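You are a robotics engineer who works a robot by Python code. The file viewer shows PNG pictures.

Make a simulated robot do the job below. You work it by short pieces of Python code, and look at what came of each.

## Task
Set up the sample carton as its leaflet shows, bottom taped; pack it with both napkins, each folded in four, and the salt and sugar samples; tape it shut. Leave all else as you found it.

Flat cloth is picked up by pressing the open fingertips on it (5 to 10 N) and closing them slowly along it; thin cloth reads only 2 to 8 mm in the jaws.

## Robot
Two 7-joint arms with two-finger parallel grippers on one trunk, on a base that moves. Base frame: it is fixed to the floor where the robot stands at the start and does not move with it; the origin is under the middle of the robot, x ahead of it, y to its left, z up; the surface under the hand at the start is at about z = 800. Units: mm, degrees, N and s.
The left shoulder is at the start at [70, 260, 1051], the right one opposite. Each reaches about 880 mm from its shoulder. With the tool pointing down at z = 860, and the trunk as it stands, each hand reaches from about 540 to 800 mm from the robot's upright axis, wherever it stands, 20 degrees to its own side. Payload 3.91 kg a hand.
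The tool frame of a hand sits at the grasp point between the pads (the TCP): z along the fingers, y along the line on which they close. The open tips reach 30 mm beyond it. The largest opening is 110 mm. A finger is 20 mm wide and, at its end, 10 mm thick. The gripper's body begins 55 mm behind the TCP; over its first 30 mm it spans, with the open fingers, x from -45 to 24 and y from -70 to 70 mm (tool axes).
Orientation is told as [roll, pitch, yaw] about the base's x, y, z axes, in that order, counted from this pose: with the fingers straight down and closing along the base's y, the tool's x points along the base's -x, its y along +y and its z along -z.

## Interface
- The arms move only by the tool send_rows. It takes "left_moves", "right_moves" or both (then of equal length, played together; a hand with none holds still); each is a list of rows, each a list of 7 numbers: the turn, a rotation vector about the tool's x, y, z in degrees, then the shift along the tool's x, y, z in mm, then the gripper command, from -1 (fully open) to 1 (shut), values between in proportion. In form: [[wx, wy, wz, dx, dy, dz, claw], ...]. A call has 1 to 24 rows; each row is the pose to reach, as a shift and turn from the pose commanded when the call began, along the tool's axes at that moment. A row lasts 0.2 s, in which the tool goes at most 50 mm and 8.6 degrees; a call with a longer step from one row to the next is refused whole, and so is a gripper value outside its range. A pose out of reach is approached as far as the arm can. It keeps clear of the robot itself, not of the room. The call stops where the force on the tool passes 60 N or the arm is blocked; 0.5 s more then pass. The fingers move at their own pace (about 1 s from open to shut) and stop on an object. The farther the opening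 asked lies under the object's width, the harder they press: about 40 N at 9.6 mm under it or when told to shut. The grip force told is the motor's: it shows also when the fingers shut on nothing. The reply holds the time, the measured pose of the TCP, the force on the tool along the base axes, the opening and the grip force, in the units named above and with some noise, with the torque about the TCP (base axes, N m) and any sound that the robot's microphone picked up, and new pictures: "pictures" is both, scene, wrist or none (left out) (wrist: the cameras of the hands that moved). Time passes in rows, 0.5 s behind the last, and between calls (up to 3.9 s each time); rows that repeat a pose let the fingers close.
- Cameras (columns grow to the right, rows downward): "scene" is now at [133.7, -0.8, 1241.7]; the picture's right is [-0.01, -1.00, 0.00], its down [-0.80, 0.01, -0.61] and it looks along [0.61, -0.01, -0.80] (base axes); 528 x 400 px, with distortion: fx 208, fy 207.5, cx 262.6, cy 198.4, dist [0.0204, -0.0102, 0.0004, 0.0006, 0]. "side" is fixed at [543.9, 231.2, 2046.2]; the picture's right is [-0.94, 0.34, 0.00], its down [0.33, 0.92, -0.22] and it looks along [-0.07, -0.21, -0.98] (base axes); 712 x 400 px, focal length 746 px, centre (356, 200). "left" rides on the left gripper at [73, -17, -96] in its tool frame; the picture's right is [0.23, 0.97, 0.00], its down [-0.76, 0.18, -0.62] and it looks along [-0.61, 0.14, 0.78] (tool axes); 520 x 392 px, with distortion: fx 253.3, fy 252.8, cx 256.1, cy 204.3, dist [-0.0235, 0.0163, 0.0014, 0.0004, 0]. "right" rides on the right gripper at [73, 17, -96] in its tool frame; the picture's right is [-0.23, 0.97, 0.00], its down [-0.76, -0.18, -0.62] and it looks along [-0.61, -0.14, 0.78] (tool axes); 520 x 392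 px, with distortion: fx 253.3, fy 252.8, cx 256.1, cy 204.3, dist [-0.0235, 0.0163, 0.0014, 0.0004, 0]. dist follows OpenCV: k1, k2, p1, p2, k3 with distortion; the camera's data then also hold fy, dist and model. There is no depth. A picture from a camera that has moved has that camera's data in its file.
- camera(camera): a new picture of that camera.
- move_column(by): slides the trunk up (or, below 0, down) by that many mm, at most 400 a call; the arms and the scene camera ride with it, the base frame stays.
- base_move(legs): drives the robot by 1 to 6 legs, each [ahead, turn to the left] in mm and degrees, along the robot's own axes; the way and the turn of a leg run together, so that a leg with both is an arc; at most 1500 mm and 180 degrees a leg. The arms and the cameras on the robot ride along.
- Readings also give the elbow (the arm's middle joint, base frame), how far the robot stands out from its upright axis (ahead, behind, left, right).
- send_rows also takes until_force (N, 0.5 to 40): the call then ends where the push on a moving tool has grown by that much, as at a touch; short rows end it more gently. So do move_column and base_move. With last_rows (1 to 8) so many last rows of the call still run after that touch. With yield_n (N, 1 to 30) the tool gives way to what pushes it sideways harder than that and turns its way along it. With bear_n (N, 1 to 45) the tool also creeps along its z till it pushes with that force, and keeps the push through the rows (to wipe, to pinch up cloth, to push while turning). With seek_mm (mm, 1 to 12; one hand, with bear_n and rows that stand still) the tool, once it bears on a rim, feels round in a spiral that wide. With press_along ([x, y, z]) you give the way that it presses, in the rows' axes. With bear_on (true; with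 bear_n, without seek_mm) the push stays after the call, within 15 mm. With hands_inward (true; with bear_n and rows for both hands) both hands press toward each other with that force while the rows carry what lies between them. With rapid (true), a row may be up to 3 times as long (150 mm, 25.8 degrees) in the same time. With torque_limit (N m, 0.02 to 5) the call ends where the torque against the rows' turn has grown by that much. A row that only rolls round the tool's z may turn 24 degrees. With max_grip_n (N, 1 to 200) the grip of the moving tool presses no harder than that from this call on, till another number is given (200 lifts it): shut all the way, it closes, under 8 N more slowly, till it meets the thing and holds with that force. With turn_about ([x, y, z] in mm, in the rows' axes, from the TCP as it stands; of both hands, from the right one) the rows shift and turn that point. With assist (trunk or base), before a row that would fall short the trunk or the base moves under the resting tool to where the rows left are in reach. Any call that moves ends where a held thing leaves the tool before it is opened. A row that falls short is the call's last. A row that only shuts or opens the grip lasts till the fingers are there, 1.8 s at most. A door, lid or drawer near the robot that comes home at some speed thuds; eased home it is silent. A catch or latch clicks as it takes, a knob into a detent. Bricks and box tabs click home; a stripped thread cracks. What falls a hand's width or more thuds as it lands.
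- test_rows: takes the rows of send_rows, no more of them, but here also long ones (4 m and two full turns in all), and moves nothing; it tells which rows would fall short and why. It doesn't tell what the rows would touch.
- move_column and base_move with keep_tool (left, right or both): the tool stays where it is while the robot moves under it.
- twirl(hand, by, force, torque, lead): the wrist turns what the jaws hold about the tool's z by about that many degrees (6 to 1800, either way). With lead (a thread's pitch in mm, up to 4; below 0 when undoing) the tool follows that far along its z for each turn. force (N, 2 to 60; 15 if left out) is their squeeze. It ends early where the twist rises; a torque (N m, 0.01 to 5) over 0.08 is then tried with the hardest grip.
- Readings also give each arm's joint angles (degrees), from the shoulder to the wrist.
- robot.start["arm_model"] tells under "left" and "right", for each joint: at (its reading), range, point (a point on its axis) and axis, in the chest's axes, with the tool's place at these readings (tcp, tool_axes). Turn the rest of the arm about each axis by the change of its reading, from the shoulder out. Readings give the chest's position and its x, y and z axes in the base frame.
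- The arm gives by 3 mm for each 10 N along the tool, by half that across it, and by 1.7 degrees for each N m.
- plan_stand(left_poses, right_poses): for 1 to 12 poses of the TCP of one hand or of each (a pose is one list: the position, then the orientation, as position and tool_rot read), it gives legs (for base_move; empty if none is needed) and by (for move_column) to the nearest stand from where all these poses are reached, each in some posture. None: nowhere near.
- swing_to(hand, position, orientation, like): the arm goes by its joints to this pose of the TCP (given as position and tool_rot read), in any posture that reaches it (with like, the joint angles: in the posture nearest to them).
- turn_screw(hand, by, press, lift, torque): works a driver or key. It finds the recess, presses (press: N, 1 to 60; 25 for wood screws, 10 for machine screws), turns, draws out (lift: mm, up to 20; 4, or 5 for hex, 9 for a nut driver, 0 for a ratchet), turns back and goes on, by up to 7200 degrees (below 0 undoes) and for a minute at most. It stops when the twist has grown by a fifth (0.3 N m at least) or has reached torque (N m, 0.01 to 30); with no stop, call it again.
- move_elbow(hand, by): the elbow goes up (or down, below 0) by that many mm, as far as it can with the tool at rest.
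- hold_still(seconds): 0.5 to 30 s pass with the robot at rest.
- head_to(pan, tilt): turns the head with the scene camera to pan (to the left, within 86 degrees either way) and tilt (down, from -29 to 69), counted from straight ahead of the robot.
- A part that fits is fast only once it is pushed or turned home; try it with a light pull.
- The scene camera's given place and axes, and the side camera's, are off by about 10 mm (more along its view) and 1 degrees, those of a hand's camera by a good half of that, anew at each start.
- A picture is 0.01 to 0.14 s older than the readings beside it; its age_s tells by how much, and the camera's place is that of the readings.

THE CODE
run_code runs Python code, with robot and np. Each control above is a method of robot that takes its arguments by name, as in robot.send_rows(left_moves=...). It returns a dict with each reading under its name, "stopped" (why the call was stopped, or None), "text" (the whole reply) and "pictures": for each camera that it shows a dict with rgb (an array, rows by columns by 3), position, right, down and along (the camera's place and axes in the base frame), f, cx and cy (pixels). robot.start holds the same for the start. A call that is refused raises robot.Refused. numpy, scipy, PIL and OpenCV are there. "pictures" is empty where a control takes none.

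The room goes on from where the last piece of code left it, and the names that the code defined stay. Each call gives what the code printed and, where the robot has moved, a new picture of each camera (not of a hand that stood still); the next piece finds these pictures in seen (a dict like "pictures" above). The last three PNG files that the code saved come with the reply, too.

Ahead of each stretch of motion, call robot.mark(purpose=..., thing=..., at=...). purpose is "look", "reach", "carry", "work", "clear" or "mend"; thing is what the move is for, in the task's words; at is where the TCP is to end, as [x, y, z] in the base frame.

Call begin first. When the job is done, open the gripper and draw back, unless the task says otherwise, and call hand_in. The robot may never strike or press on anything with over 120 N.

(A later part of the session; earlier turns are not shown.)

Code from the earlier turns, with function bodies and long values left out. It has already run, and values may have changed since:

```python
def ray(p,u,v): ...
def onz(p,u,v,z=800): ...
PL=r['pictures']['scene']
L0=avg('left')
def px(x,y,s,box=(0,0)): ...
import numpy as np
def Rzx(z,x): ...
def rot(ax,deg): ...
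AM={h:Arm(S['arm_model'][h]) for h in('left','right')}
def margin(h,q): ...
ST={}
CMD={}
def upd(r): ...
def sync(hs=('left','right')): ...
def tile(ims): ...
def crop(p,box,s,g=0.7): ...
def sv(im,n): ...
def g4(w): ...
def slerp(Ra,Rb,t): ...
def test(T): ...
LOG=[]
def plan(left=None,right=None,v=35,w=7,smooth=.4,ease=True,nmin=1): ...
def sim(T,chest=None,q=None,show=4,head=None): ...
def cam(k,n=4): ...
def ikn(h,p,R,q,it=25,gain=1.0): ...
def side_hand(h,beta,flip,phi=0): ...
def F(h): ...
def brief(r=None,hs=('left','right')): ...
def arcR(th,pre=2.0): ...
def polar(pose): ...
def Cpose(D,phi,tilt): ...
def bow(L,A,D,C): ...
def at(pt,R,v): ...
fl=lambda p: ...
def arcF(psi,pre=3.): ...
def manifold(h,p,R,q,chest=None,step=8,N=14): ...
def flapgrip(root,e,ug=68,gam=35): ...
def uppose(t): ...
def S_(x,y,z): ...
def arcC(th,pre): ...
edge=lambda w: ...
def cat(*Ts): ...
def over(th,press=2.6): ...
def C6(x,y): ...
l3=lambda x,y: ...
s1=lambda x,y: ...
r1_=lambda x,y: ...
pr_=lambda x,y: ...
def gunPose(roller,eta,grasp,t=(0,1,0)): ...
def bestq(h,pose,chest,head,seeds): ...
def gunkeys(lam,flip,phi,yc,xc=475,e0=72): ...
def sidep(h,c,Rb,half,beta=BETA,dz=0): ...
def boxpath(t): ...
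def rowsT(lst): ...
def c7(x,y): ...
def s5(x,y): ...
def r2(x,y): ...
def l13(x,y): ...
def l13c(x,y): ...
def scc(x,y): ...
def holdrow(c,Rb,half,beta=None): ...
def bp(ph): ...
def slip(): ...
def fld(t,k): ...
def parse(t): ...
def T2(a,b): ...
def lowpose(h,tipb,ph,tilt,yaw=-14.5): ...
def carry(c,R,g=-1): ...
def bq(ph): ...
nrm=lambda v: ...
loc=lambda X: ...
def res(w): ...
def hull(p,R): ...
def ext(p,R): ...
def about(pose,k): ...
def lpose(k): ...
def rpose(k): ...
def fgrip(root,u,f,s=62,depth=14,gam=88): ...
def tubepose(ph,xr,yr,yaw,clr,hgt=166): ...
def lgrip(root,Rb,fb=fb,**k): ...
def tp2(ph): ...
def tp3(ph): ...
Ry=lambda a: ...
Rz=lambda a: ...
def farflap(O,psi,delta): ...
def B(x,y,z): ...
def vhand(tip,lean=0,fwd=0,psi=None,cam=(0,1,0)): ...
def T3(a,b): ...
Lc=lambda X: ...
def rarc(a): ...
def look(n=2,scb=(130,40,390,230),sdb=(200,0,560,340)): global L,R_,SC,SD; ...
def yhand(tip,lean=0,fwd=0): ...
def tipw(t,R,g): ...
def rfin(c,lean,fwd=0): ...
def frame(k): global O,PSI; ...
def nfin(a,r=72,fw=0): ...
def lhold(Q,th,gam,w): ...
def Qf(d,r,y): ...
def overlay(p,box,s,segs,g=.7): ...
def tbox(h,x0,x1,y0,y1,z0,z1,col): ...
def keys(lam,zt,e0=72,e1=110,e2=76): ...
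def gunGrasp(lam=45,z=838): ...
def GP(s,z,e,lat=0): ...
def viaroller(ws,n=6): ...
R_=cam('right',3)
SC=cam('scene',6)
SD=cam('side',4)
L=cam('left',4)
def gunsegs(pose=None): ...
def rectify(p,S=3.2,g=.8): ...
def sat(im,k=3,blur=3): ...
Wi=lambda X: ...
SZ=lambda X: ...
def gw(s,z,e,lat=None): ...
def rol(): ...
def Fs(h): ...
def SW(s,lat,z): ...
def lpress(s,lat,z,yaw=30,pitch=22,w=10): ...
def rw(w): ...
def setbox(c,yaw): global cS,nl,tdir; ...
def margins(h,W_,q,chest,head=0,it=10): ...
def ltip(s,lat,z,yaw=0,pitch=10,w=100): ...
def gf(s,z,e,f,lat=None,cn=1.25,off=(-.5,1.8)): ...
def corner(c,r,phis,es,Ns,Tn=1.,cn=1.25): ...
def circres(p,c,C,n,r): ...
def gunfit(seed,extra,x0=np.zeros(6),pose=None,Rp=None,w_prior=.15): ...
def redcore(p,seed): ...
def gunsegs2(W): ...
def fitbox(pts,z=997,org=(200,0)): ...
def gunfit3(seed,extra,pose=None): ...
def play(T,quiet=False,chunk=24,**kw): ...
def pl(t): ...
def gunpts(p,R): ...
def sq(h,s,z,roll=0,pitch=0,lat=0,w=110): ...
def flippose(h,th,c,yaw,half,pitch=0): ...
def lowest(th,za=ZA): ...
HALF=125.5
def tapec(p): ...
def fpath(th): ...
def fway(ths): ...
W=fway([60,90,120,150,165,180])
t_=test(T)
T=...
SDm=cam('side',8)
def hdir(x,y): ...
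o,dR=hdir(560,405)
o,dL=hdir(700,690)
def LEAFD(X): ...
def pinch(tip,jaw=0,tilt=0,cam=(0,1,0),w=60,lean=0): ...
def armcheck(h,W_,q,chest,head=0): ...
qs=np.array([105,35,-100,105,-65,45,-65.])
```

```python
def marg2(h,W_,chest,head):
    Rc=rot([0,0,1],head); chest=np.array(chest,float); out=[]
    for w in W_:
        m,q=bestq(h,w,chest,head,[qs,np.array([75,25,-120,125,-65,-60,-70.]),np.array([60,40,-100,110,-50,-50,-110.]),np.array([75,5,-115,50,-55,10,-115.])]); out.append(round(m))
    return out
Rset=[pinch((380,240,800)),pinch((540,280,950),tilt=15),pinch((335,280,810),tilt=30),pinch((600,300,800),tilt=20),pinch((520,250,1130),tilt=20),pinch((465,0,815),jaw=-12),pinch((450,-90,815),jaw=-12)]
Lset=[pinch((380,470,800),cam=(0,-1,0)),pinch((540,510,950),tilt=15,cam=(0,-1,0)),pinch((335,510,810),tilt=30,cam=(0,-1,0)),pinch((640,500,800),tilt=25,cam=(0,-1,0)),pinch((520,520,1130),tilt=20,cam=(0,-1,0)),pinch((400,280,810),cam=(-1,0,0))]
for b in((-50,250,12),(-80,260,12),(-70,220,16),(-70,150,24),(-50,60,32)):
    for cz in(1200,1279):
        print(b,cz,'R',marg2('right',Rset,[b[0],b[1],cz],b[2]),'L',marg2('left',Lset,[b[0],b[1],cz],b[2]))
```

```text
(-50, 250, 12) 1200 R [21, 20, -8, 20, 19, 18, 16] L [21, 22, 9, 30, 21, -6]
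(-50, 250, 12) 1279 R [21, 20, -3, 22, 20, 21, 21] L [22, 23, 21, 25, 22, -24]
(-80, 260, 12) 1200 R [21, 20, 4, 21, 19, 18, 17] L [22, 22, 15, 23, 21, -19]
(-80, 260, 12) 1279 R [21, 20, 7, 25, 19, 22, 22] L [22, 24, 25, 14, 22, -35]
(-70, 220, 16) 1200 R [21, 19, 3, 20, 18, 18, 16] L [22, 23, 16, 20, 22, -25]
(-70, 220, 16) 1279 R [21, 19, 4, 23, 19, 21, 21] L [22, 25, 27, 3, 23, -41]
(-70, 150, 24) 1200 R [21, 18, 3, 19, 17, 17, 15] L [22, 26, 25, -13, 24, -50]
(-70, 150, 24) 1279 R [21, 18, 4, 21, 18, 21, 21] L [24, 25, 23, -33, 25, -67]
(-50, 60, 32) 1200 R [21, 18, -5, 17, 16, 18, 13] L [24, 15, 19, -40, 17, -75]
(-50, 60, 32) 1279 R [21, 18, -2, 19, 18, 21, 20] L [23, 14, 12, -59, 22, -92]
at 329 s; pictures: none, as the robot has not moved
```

```python
setbox((455,-55),-12); YAW=-12
WL=[flippose('left',180,[455,-55,881],-12,146),(np.array([492,150,960.]),slerp(CMD['left'][1],pinch((0,0,0),jaw=-15,cam=(0,-1,0))[1],.35),g4(90)),pinch((470,185,1105),jaw=-15,tilt=8,cam=(0,-1,0),w=50)]
WR=[flippose('right',180,[455,-55,881],-12,146),(np.array([425,-255,975.]),slerp(CMD['right'][1],pinch((0,0,0),jaw=-15)[1],.35),g4(90)),pinch((450,-150,1105),jaw=-15,tilt=8,w=50)]
T0=plan(left=WL[:1],right=WR[:1],v=8,w=3)
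sv_={h:CMD[h] for h in CMD}
for h in T0: CMD[h]=T0[h][-1][:2]
T1=plan(left=WL[1:],right=WR[1:],v=30,w=7)
for h in T0: CMD[h]=sv_[h]
T=cat(T0,T1); sim(T,show=4)
for h in T:
    m=min(min([max(abs(SZ(x)[0])-134,abs(SZ(x)[1])-99,x[2]-1000) for x in hull(p_,R_2)]) for p_,R_2,g in T[h][4:]); print(h,'box clearance',m)
t_=test(T)
if 'every row' in t_['text']:
    robot.mark(purpose='clear',thing='carton',at=fl(WR[-1][0]))
    r=play(T); look()
```

```text
l 0 0.0 [58, 27, -124, 60, 47, 61, -99] el [ 357.  409. 1082.] j5 [469. 336. 890.] j6 [527. 285. 880.]
l 4 0.0 [58, 28, -122, 59, 48, 64, -98] el [ 353.  417. 1081.] j5 [471. 351. 891.] j6 [531. 303. 881.]
l 8 0.1 [87, 34, -143, 88, 24, 43, -114] el [ 391.  458. 1236.] j5 [ 492.  366. 1046.] j6 [ 530.  312. 1006.]
l 12 0.2 [111, 35, -144, 109, -8, 25, -117] el [ 376.  464. 1373.] j5 [ 482.  327. 1215.] j6 [ 505.  285. 1154.]
l 16 0.0 [132, 25, -144, 121, -28, 15, -105] el [ 348.  404. 1494.] j5 [ 441.  249. 1344.] j6 [ 464.  229. 1273.]
l 19 0.0 [141, 16, -143, 124, -36, 16, -99] el [ 321.  349. 1549.] j5 [ 409.  198. 1394.] j6 [ 440.  193. 1323.]
left worst 0.2
r 0 0.0 [48, 53, -113, 90, 34, 43, -124] el [ 247. -544. 1103.] j5 [ 327. -441.  909.] j6 [ 383. -395.  880.]
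r 4 0.0 [48, 55, -113, 89, 35, 46, -123] el [ 240. -552. 1108.] j5 [ 322. -456.  911.] j6 [ 379. -413.  881.]
r 8 0.0 [75, 67, -123, 112, 5, 24, -127] el [ 232. -597. 1219.] j5 [ 347. -470. 1060.] j6 [ 385. -418. 1016.]
r 12 0.0 [101, 62, -121, 129, -29, 0, -105] el [ 269. -582. 1304.] j5 [ 381. -393. 1222.] j6 [ 396. -344. 1164.]
r 16 0.1 [121, 34, -118, 132, -54, 2, -70] el [ 358. -450. 1435.] j5 [ 395. -235. 1351.] j6 [ 410. -217. 1277.]
r 19 0.0 [128, 19, -117, 125, -63, 15, -62] el [ 367. -354. 1494.] j5 [ 391. -144. 1395.] j6 [ 420. -142. 1323.]
right worst 0.1
left box clearance 12.0
right box clearance 5.199999999999989
TEST 20 rows: every row is in reach
NOTE ['stops so far: 1, the hardest at 67 N']
stopped: None | clock 333.4
L [465.8, 185.3, 1135.3] [-7.9, 0.0, 74.9] F [1.2, 0.0, -0.2] M [0.0, 0.15, 0.01] w 49.0 0.2 q [131, 25, -125, 124, -56, 15, -100]
R [445.9, -149.9, 1134.6] [8.0, 0.3, -105.2] F [0.1, -0.1, -0.2] M [0.0, -0.01, 0.0] w 49.3 0.1 q [128, 19, -117, 125, -62, 15, -62]
at 333 s; pictures: scene, right, left, side, sc.png, sd.png
```

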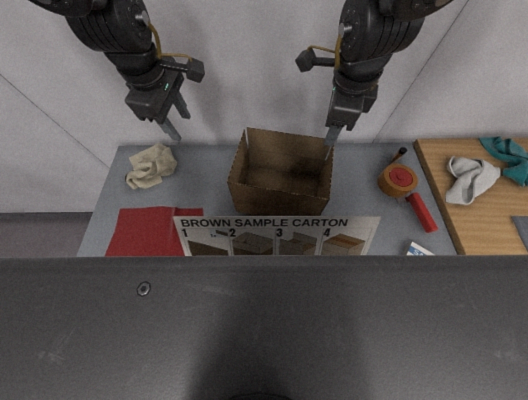

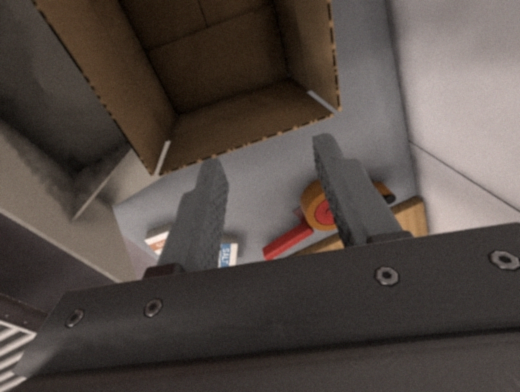

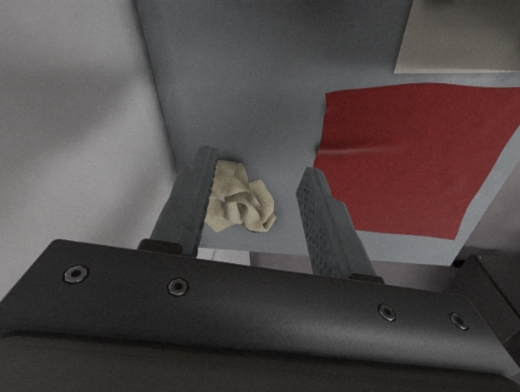

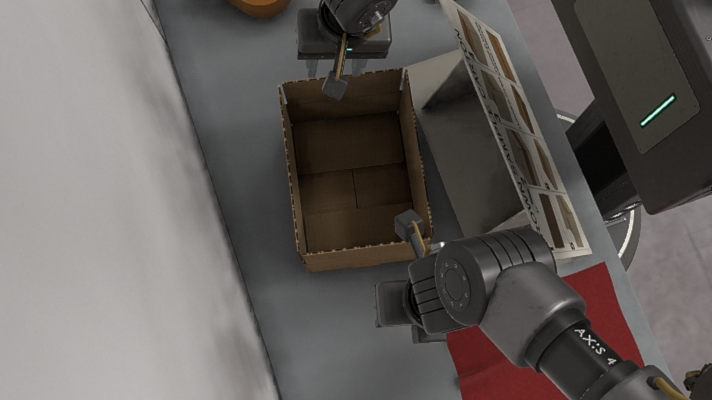

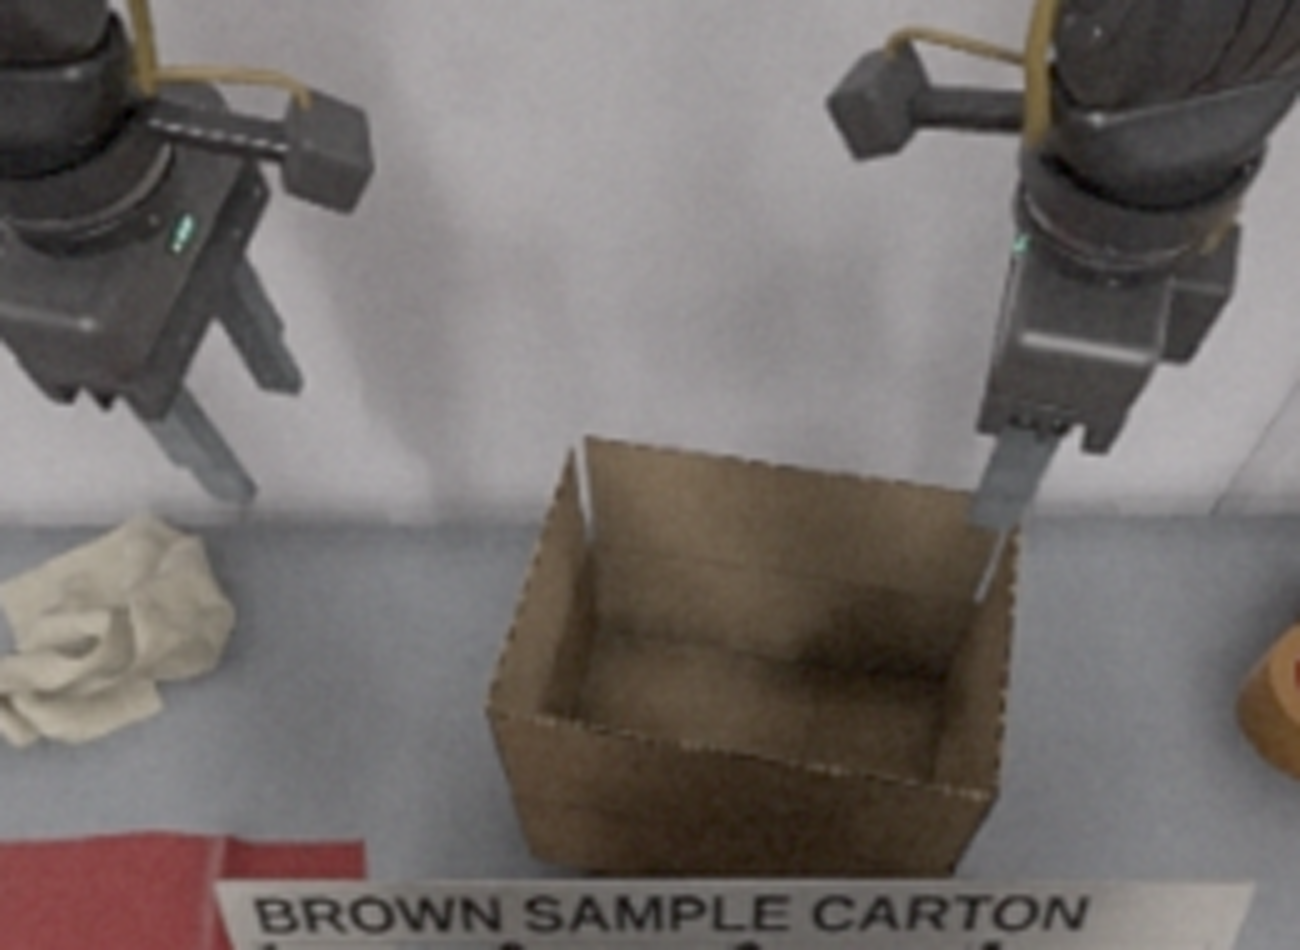

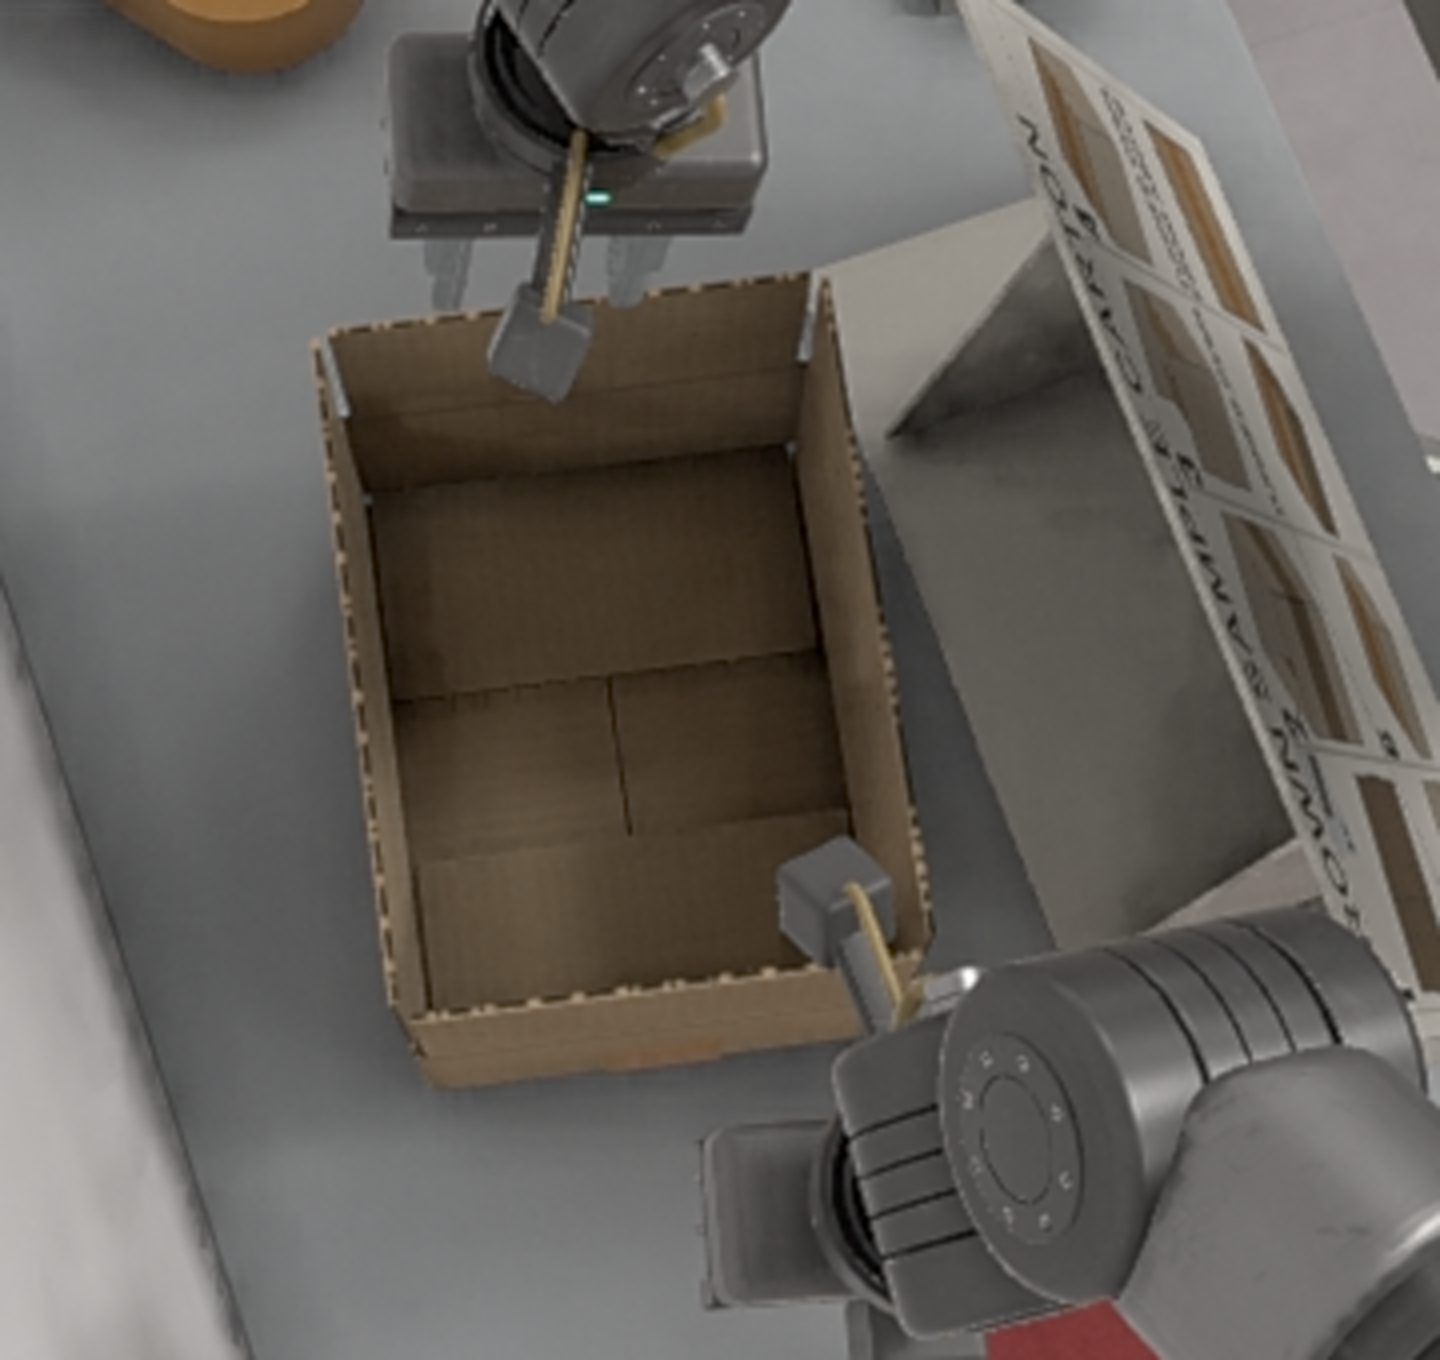

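```python
Lnap0=L; SDbox=SD; SCbox=SC
print('red',[onz(L,u,v,801).round().tolist() for u,v in((326,93),(455,240),(325,232))])
robot.mark(purpose='reach',thing='napkins',at=[393,233,1135])
r=upd(robot.base_move(legs=[[-80,-75],[-250,0],[55,90]])); LOG.append(r['text']); print(r['text'])
sync(['left','right'])
look(scb=(130,60,430,260),sdb=(200,100,712,400)); sv(tile([crop(L,(0,0,520,392),1.7),crop(R_,(0,0,520,392),1.7)]),'lr.png')
```

```text
red [[401.0, 210.0, 801.0], [99.0, 502.0, 801.0], [367.0, 501.0, 801.0]]
clock: 342.4
left_position: [317.3, 563.0, 1135.2]
left_tool_rot: [-7.9, 0.2, 90.6]
left_wrist_force: [0.7, 0.5, -0.2]
left_moment: [-0.07, 0.08, 0.0]
left_gripper_width: 49.0
left_finger_force: 0.0
left_joint angles: [131.2, 25.2, -124.8, 123.9, -55.7, 14.8, -100.6]
left_elbow: [146.0, 736.0, 1499.0]
right_position: [388.3, 234.6, 1134.3]
right_tool_rot: [8.0, 0.4, -89.5]
right_wrist_force: [0.3, -0.1, 0.0]
right_moment: [0.0, 0.03, 0.0]
right_gripper_width: 49.3
right_finger_force: 0.1
right_joint angles: [128.0, 18.8, -116.6, 125.4, -62.5, 14.7, -61.9]
right_elbow: [368.0, 14.0, 1494.0]
trunk travel left (down, up): [-789.0, 151.0]
robot x, y, heading: [-82.9, 258.6, 15.6]
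stands out: [520.0, 280.0, 470.0, 430.0]
chest position: [-81.1, 258.3, 1279.3]
chest axes: [[0.9633, 0.2685, -0.0003], [-0.2685, 0.9633, 0.0003], [0.0004, -0.0002, 1.0]]
head pan, tilt: [0.1, 63.9]
stops so far: 1, the hardest at 67 N
at 342 s; pictures: scene, right, left, side, sc.png, lr.png
```

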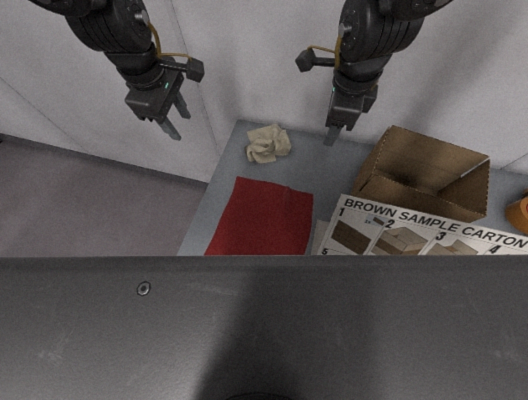

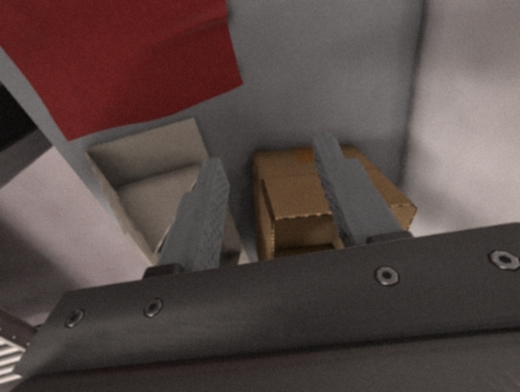

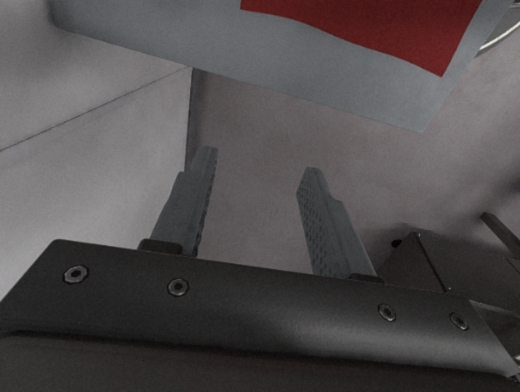

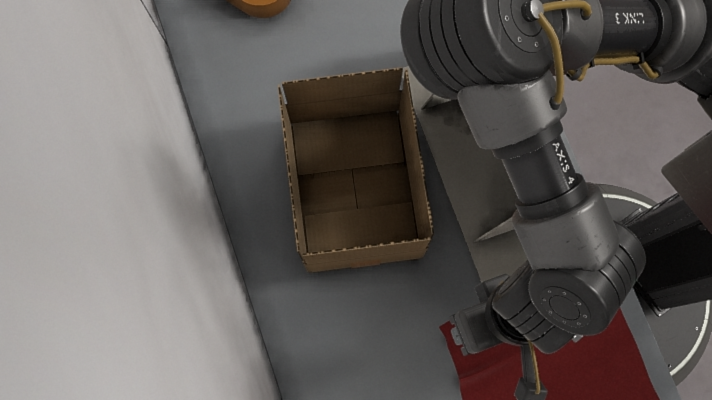

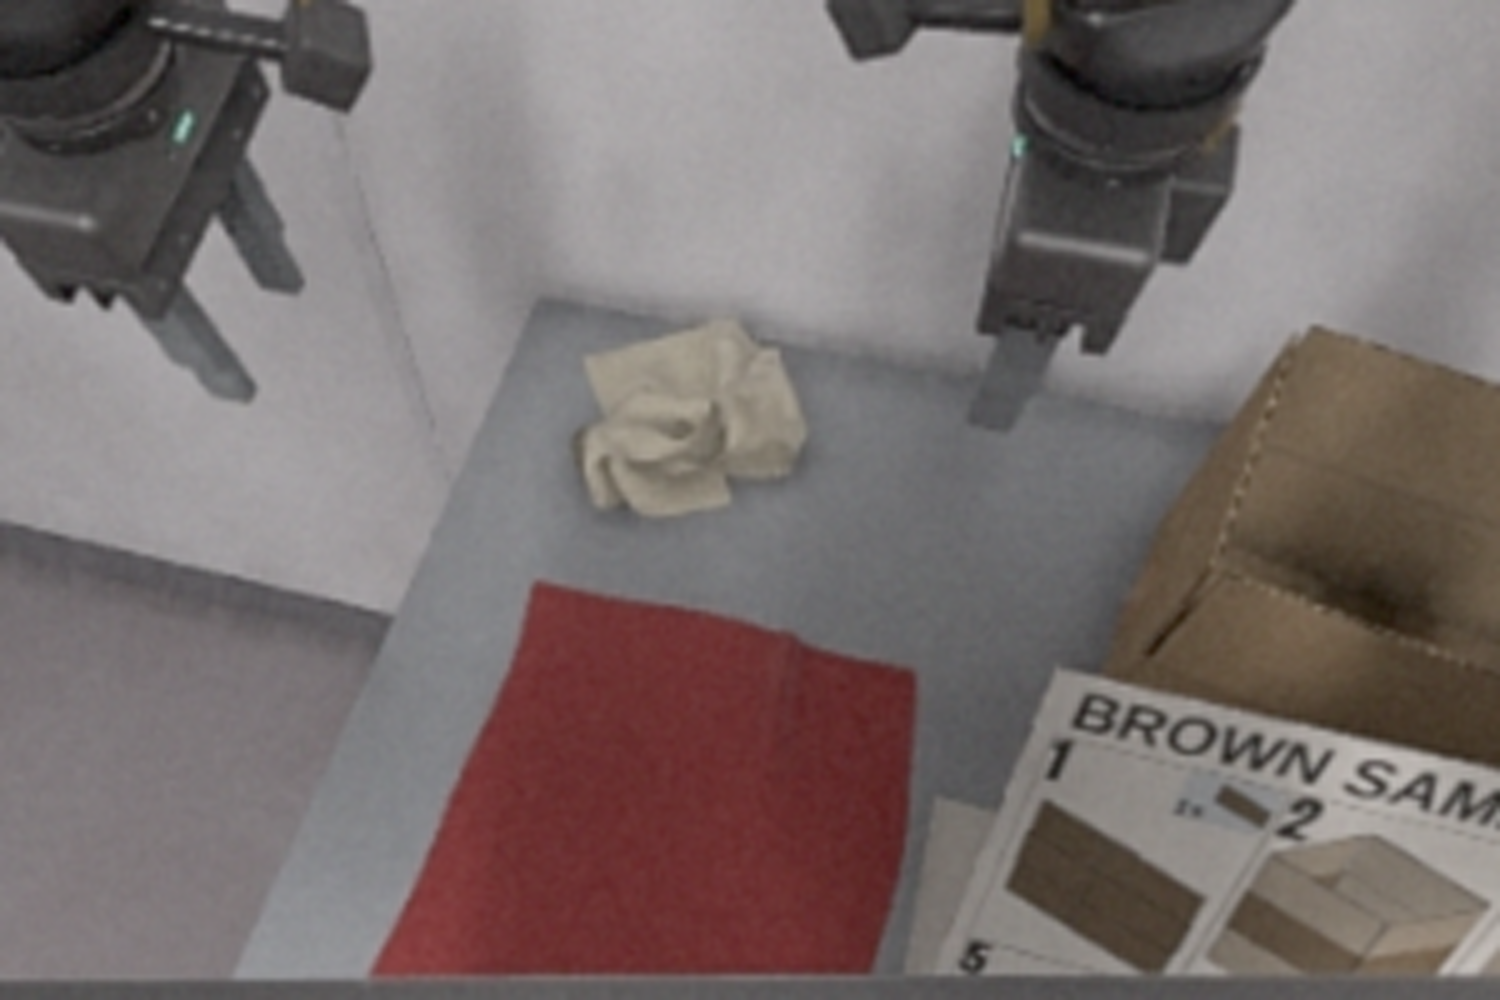

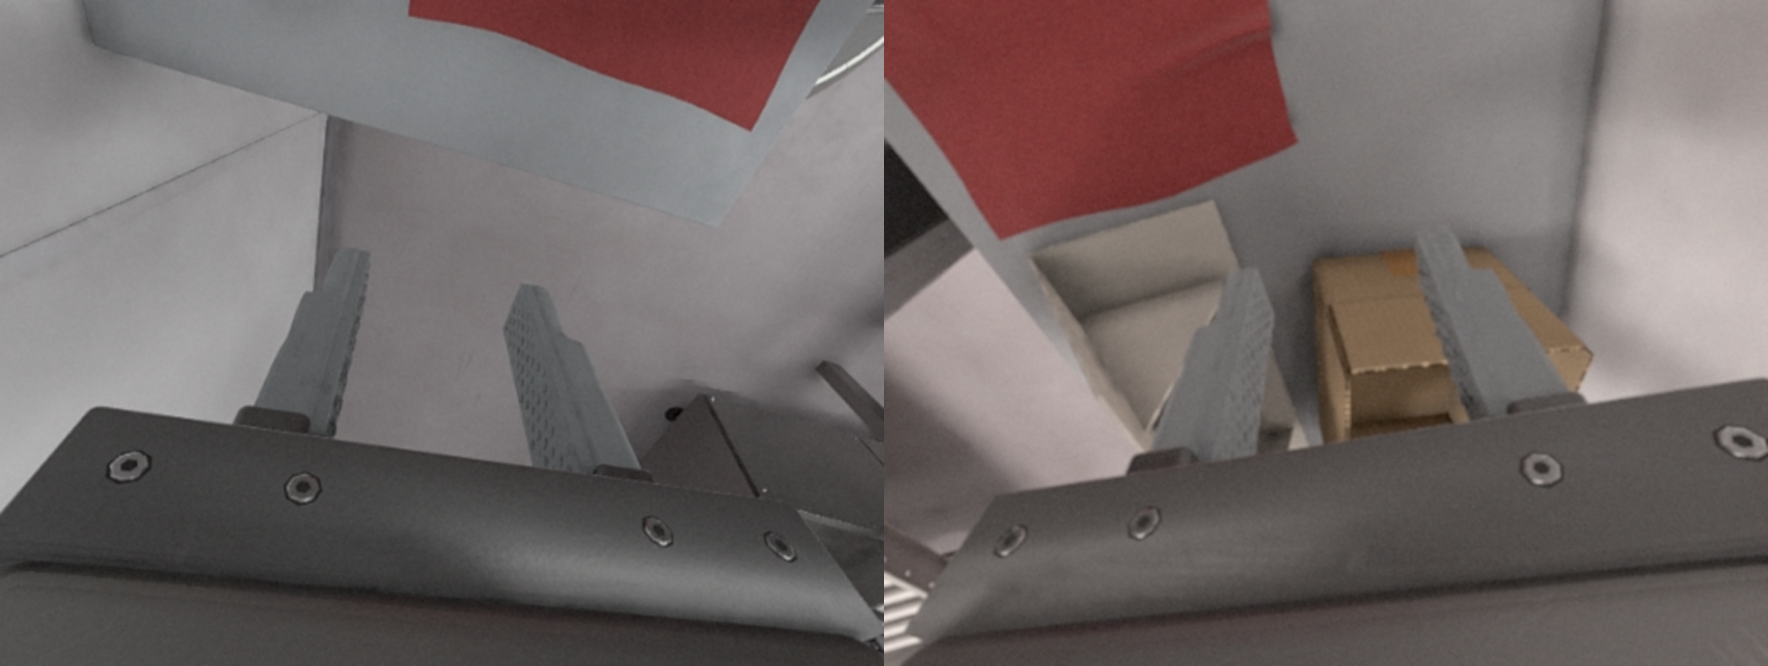

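```python
def P3(p,x,y,s=1,org=(0,0),z=801): return onz(p,*px(x,y,s,org),z).round(1)
print('R: FR',P3(R_,1297-884,143,1.7),'NR',P3(R_,1000-884,239,1.7),'plate',P3(R_,1214-884,201,1.7,z=802))
print('L: FL',P3(L,409,15,1.7),'NL',P3(L,752,131,1.7),'table',P3(L,718,227,1.7,z=800),P3(L,92,45,1.7,z=800))
print('S: FL',P3(SC,536,581,5,(130,60)),'FR',P3(SC,916,671,5,(130,60)),'plate',P3(SC,933,798,5,(130,60),802),'beige near',P3(SC,650,518,5,(130,60),805),P3(SC,730,505,5,(130,60),803),P3(SC,600,510,5,(130,60),805))
HEAD=15.6; CH=np.array(ST['chest position'])
qr=np.array(ST['right_joint angles']); ql=np.array(ST['left_joint angles'])
print('right'); armcheck('right',[pinch((376,240,900)),pinch((376,240,800)),pinch((440,265,880),tilt=5),pinch((500,285,950),tilt=12),pinch((420,285,900),tilt=22),pinch((345,285,812),tilt=32),pinch((290,285,830),tilt=32)],qr,CH,HEAD)
print('left'); armcheck('left',[pinch((376,465,900),cam=(0,-1,0)),pinch((376,465,800),cam=(0,-1,0)),pinch((500,520,950),tilt=12,cam=(0,-1,0)),pinch((345,520,812),tilt=32,cam=(0,-1,0)),pinch((290,520,830),tilt=32,cam=(0,-1,0))],ql,CH,HEAD)
```

```text
R: FR [400.5 211.9 801. ] NR [102.6 206.6 801. ] plate [309.  183.5 802. ]
L: FL [401.6 497.3 801. ] NL [ 99.4 504.8 801. ] table [ 75.4 585.6 800. ] [680.2 586.5 800. ]
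S: FL [401.9 496.1 801. ] FR [399.6 211.4 801. ] plate [307.2 185.2 802. ] beige near [475.7 428.5 805. ] [504.5 372.6 803. ] [473.1 467.5 805. ]
right
  r [376. 240. 930.] err 0 marg 21 [96, 18, -118, 115, -63, -6, -70] el [ 435.   40. 1304.] leaf 122 xmax 435
  r [376. 240. 830.] err 0 marg 21 [80, 18, -116, 103, -63, -15, -81] el [ 428.   39. 1204.] leaf 128 xmax 428
  r [437. 265. 910.] err 0 marg 21 [93, 15, -119, 101, -63, -7, -79] el [ 434.   60. 1286.] leaf 175 xmax 434
  r [494. 285. 979.] err 0 marg 20 [102, 12, -119, 96, -64, -3, -81] el [ 427.   75. 1342.] leaf 228 xmax 481
  r [409. 285. 928.] err 0 marg 17 [98, 3, -125, 114, -67, -24, -55] el [ 419.  132. 1316.] leaf 130 xmax 419
  r [329. 285. 837.] err 0 marg 5 [84, -16, -138, 113, -79, -40, -25] el [ 364.  240. 1216.] leaf 101 xmax 364
  r [274. 285. 855.] err 17 marg 3 [85, -20, -137, 121, -81, -37, -15] el [ 348.  263. 1227.] leaf 99 xmax 348
left
  l [376. 465. 930.] err 0 marg 21 [96, 7, -117, 96, -63, 3, -108] el [ 275.  650. 1302.] leaf 301 xmax 376
  l [376. 465. 830.] err 0 marg 21 [81, 7, -115, 84, -63, -6, -118] el [ 270.  643. 1206.] leaf 304 xmax 384
  l [494. 520. 979.] err 0 marg 23 [98, 10, -115, 78, -61, 3, -125] el [ 269.  663. 1318.] leaf 393 xmax 481
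  l [329. 520. 837.] err 0 marg 29 [64, 31, -102, 115, -52, -58, -130] el [ 165.  770. 1126.] leaf 336 xmax 297
  l [274. 520. 855.] err 0 marg 18 [71, 28, -114, 126, -62, -64, -107] el [ 189.  761. 1156.] leaf 336 xmax 242
at 342 s; pictures: none, as the robot has not moved
```

```python
CL=(0,-1,0)
WR=[pinch((372,241,900),w=44),pinch((369,241,804),w=44)]
WL=[pinch((365,475,900),cam=CL,w=44),pinch((370,467,804),cam=CL,w=44)]
robot.mark(purpose='reach',thing='red napkin, its two far corners',at=fl(WR[-1][0]))
T=plan(left=WL,right=WR,v=32,w=6); t_=test(T)
r=play(T); F0={h:F(h).copy() for h in('left','right')}
def dopinch(hs,w0,force=7,n0=5,step=6):
    ws=list(np.arange(w0-step,3,-step))
    T={h:[(CMD[h][0],CMD[h][1],g4(w0))]*n0+[(CMD[h][0],CMD[h][1],g4(w)) for w in ws]+[(CMD[h][0],CMD[h][1],1)]*2 for h in hs}
    return play(T,bear_n=force)
if not r['stopped']:
    r=dopinch(['left','right'],44)
    print(r['text'][-500:])
look(scb=(180,100,380,260),sdb=(360,220,712,400)); sv(tile([crop(L,(60,0,460,300),2.2),crop(R_,(60,0,460,300),2.2)]),'lr.png')
```

```text
TEST 12 rows: every row is in reach
NOTE ['stops so far: 1, the hardest at 67 N']
stopped: None | clock 345.2
L [370.4, 466.4, 834.1] [0.0, -0.2, 90.1] F [1.0, 0.5, 0.0] M [-0.06, 0.14, 0.02] w 43.0 0.2 q [87, 4, -127, 88, -53, -2, -111]
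R [368.4, 240.3, 833.8] [0.0, -0.1, -90.2] F [0.2, -0.1, 0.0] M [0.01, 0.02, 0.01] w 43.4 0.0 q [86, 14, -126, 106, -55, -13, -76]
NOTE ['left_mean force: [0.93, 0.69, 6.95]', 'right_mean force: [-0.03, -0.09, 7.0]', 'stops so far: 1, the hardest at 67 N']
stopped: None | clock 367.7
L [369.7, 466.7, 831.1] [0.0, 0.0, 89.9] F [0.1, 1.0, 7.3] M [-0.07, 0.13, 0.01] w 1.9 22.8 q [87, 4, -127, 87, -53, -2, -112]
R [368.3, 241.1, 831.4] [0.4, 0.0, -90.1] F [0.9, -0.1, 7.6] M [-0.05, -0.02, 0.01] w 1.9 25.6 q [86, 14, -126, 105, -55, -14, -76]
, -13.5, -76.0]
right_elbow: [431.0, 61.0, 1233.0]
left joints allow a turn about the tool's z of: [70.0, -300.0]
right joints allow a turn about the tool's z of: [250.0, -100.0]
trunk travel left (down, up): [-789.0, 151.0]
robot x, y, heading: [-83.0, 258.6, 15.5]
stands out: [550.0, 280.0, 330.0, 400.0]
chest position: [-82.8, 258.2, 1279.5]
chest axes: [[0.9634, 0.268, 0.0011], [-0.268, 0.9634, -0.0001], [-0.001, -0.0002, 1.0]]
head pan, tilt: [0.1, 63.9]
stops so far: 1, the hardest at 67 N
at 368 s; pictures: scene, right, left, side, sc.png, sd.png, lr.png
```

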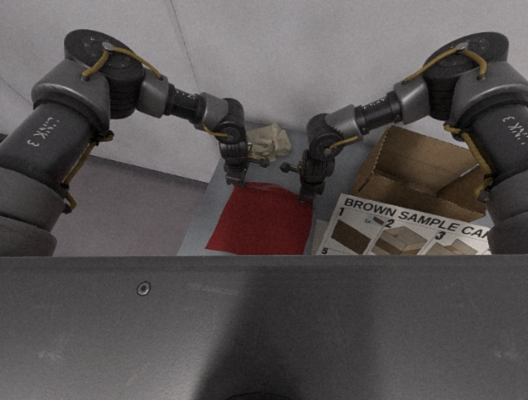

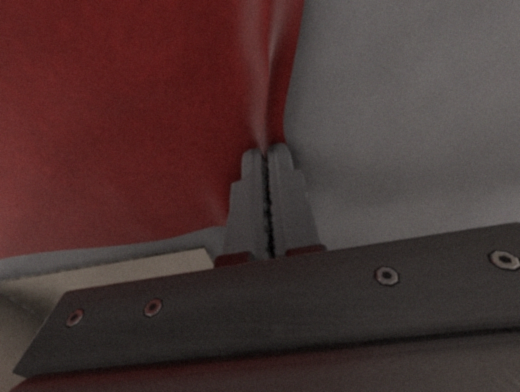

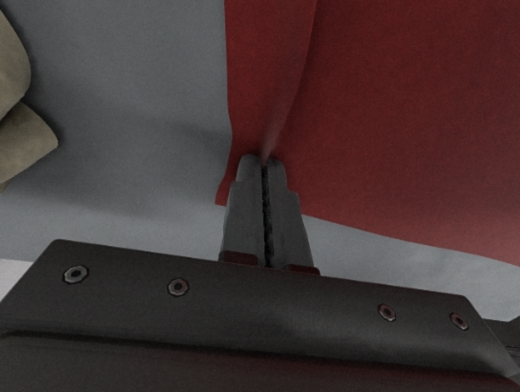

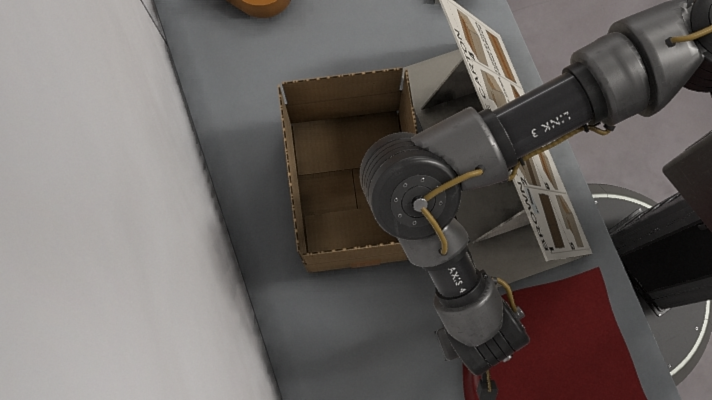

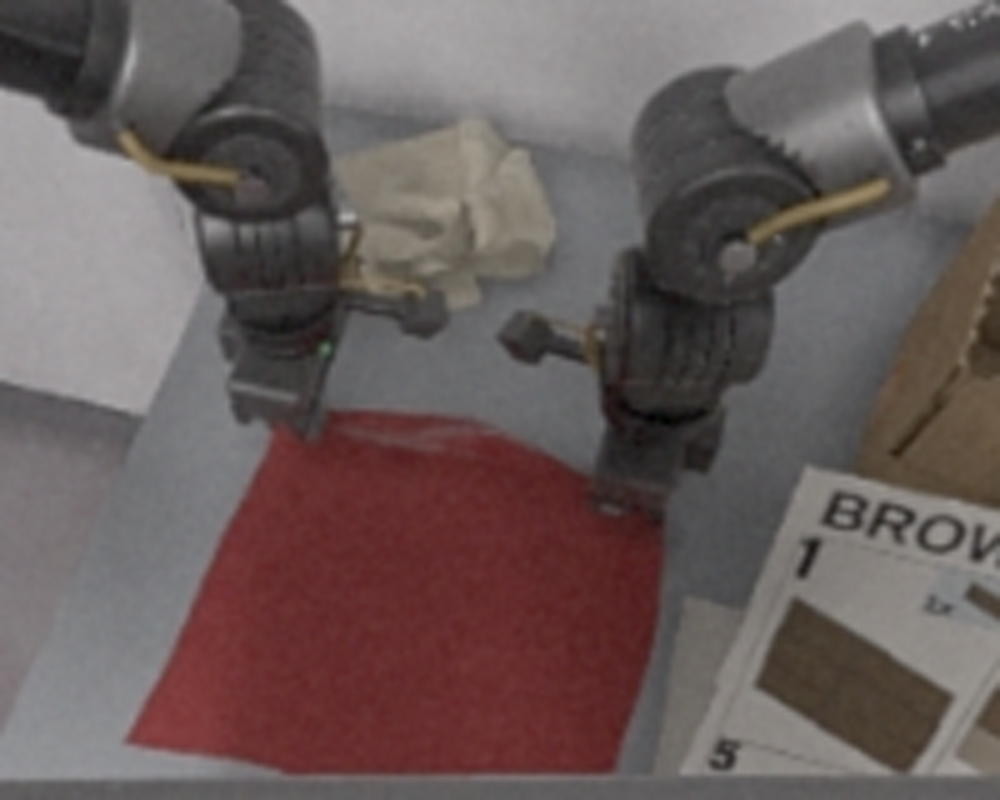

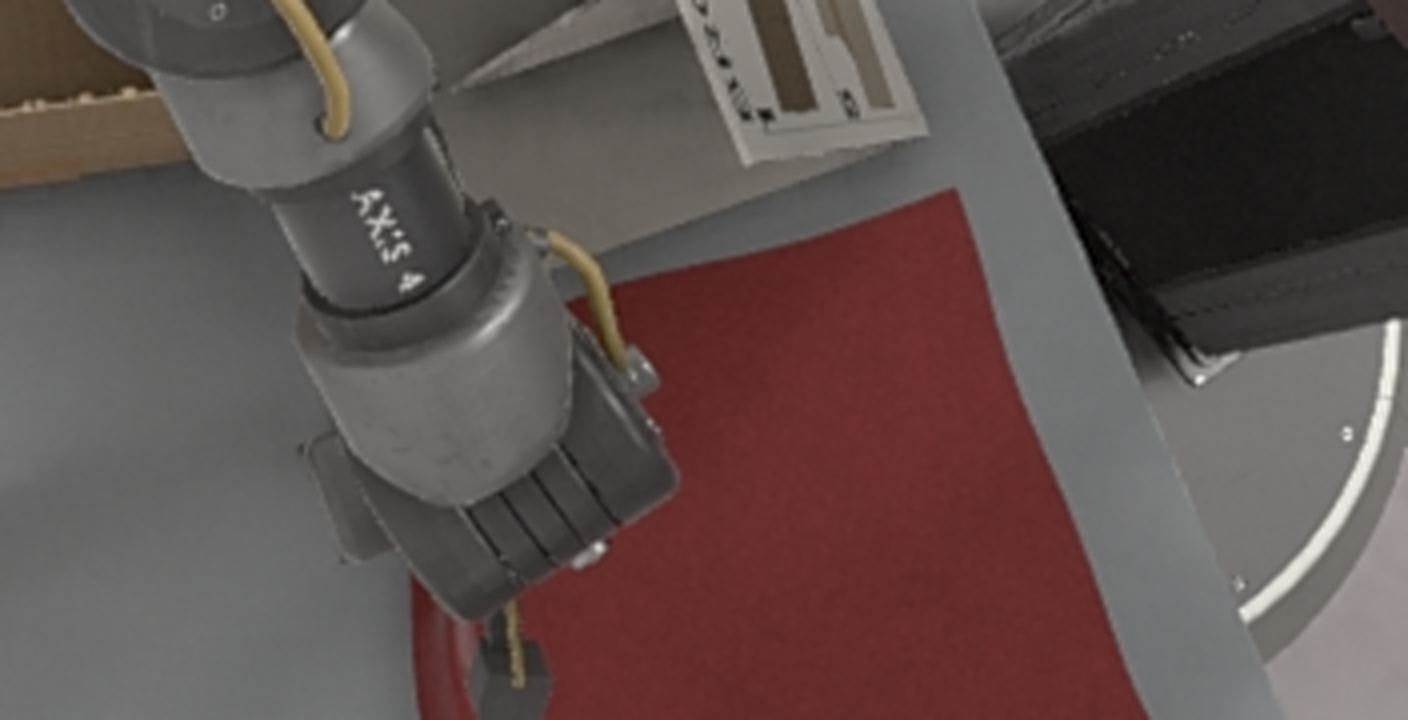

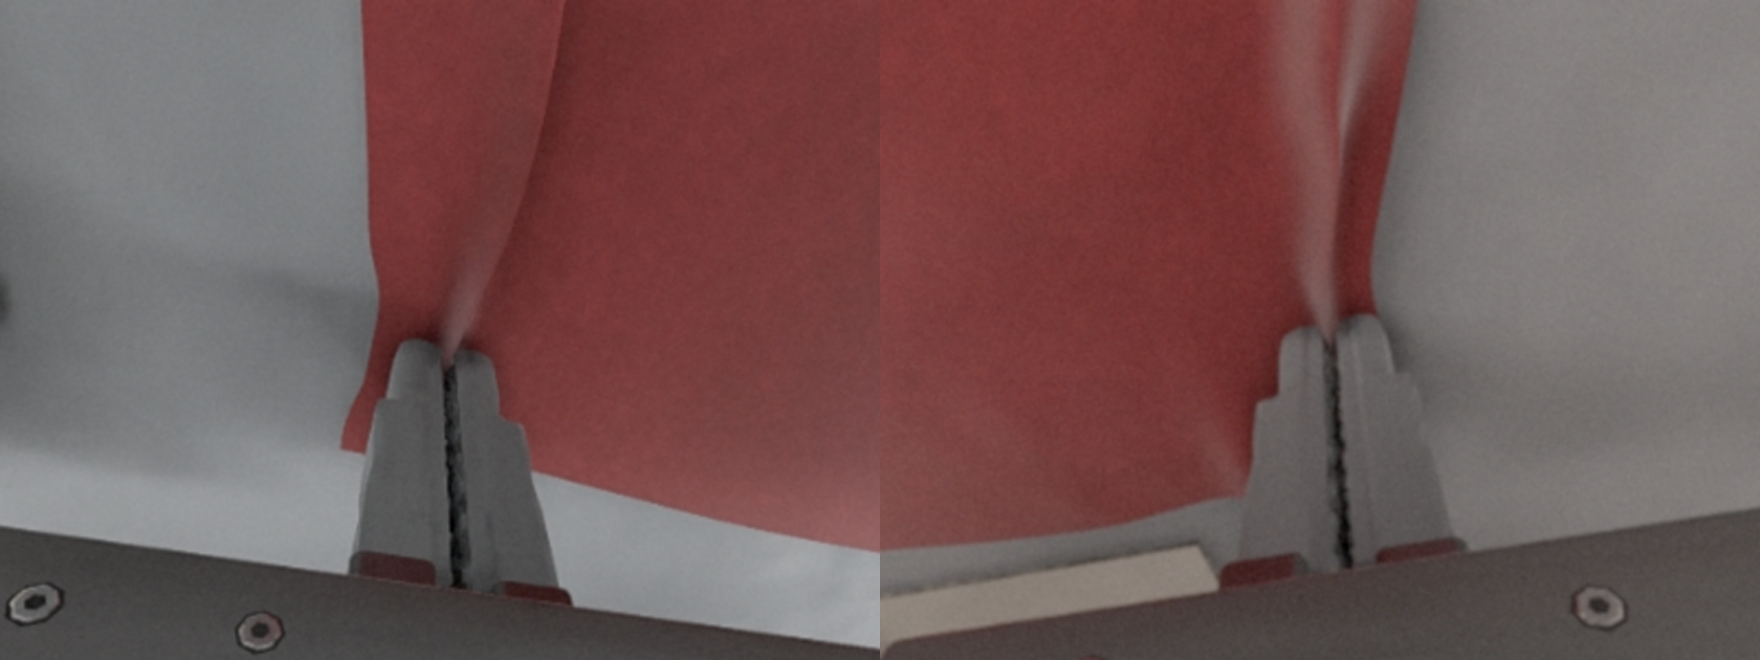

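```python
print('NR',P3(SD,957,188,4,(360,220)))
def held(x,yr,z,tilt,span=236): return dict(right=(*pinch((x,yr,z),tilt=tilt)[:2],1),left=(*pinch((x,yr+span,z),tilt=tilt,cam=CL)[:2],1))
def both(ws): return dict(left=[w['left'] for w in ws],right=[w['right'] for w in ws])
ws=[held(375,241,822,0,228),held(410,256,862,3,233),held(470,280,903,7),held(514,288,910,10)]
robot.mark(purpose='work',thing='red napkin, first fold',at=fl(ws[-1]['right'][0]))
r=play(plan(**both(ws),v=16,w=4))
look(scb=(180,100,380,260),sdb=(360,220,712,400)); sv(tile([crop(L,(60,0,460,300),2.2),crop(R_,(60,0,460,300),2.2)]),'lr.png')
```

```text
NR [115.7 209.7 801. ]
NOTE ['stops so far: 1, the hardest at 67 N']
stopped: None | clock 371.0
L [508.7, 523.5, 936.9] [-9.8, 0.0, 89.8] F [1.4, -1.7, 0.3] M [-0.09, 0.19, 0.0] w 1.9 23.4 q [96, 5, -122, 69, -55, 8, -128]
R [509.7, 287.4, 935.9] [9.6, 0.2, -89.9] F [-0.1, 1.9, -0.1] M [0.06, -0.01, 0.0] w 1.9 25.4 q [98, 10, -123, 88, -59, -1, -86]
at 371 s; pictures: scene, right, left, side, sc.png, sd.png, lr.png
```

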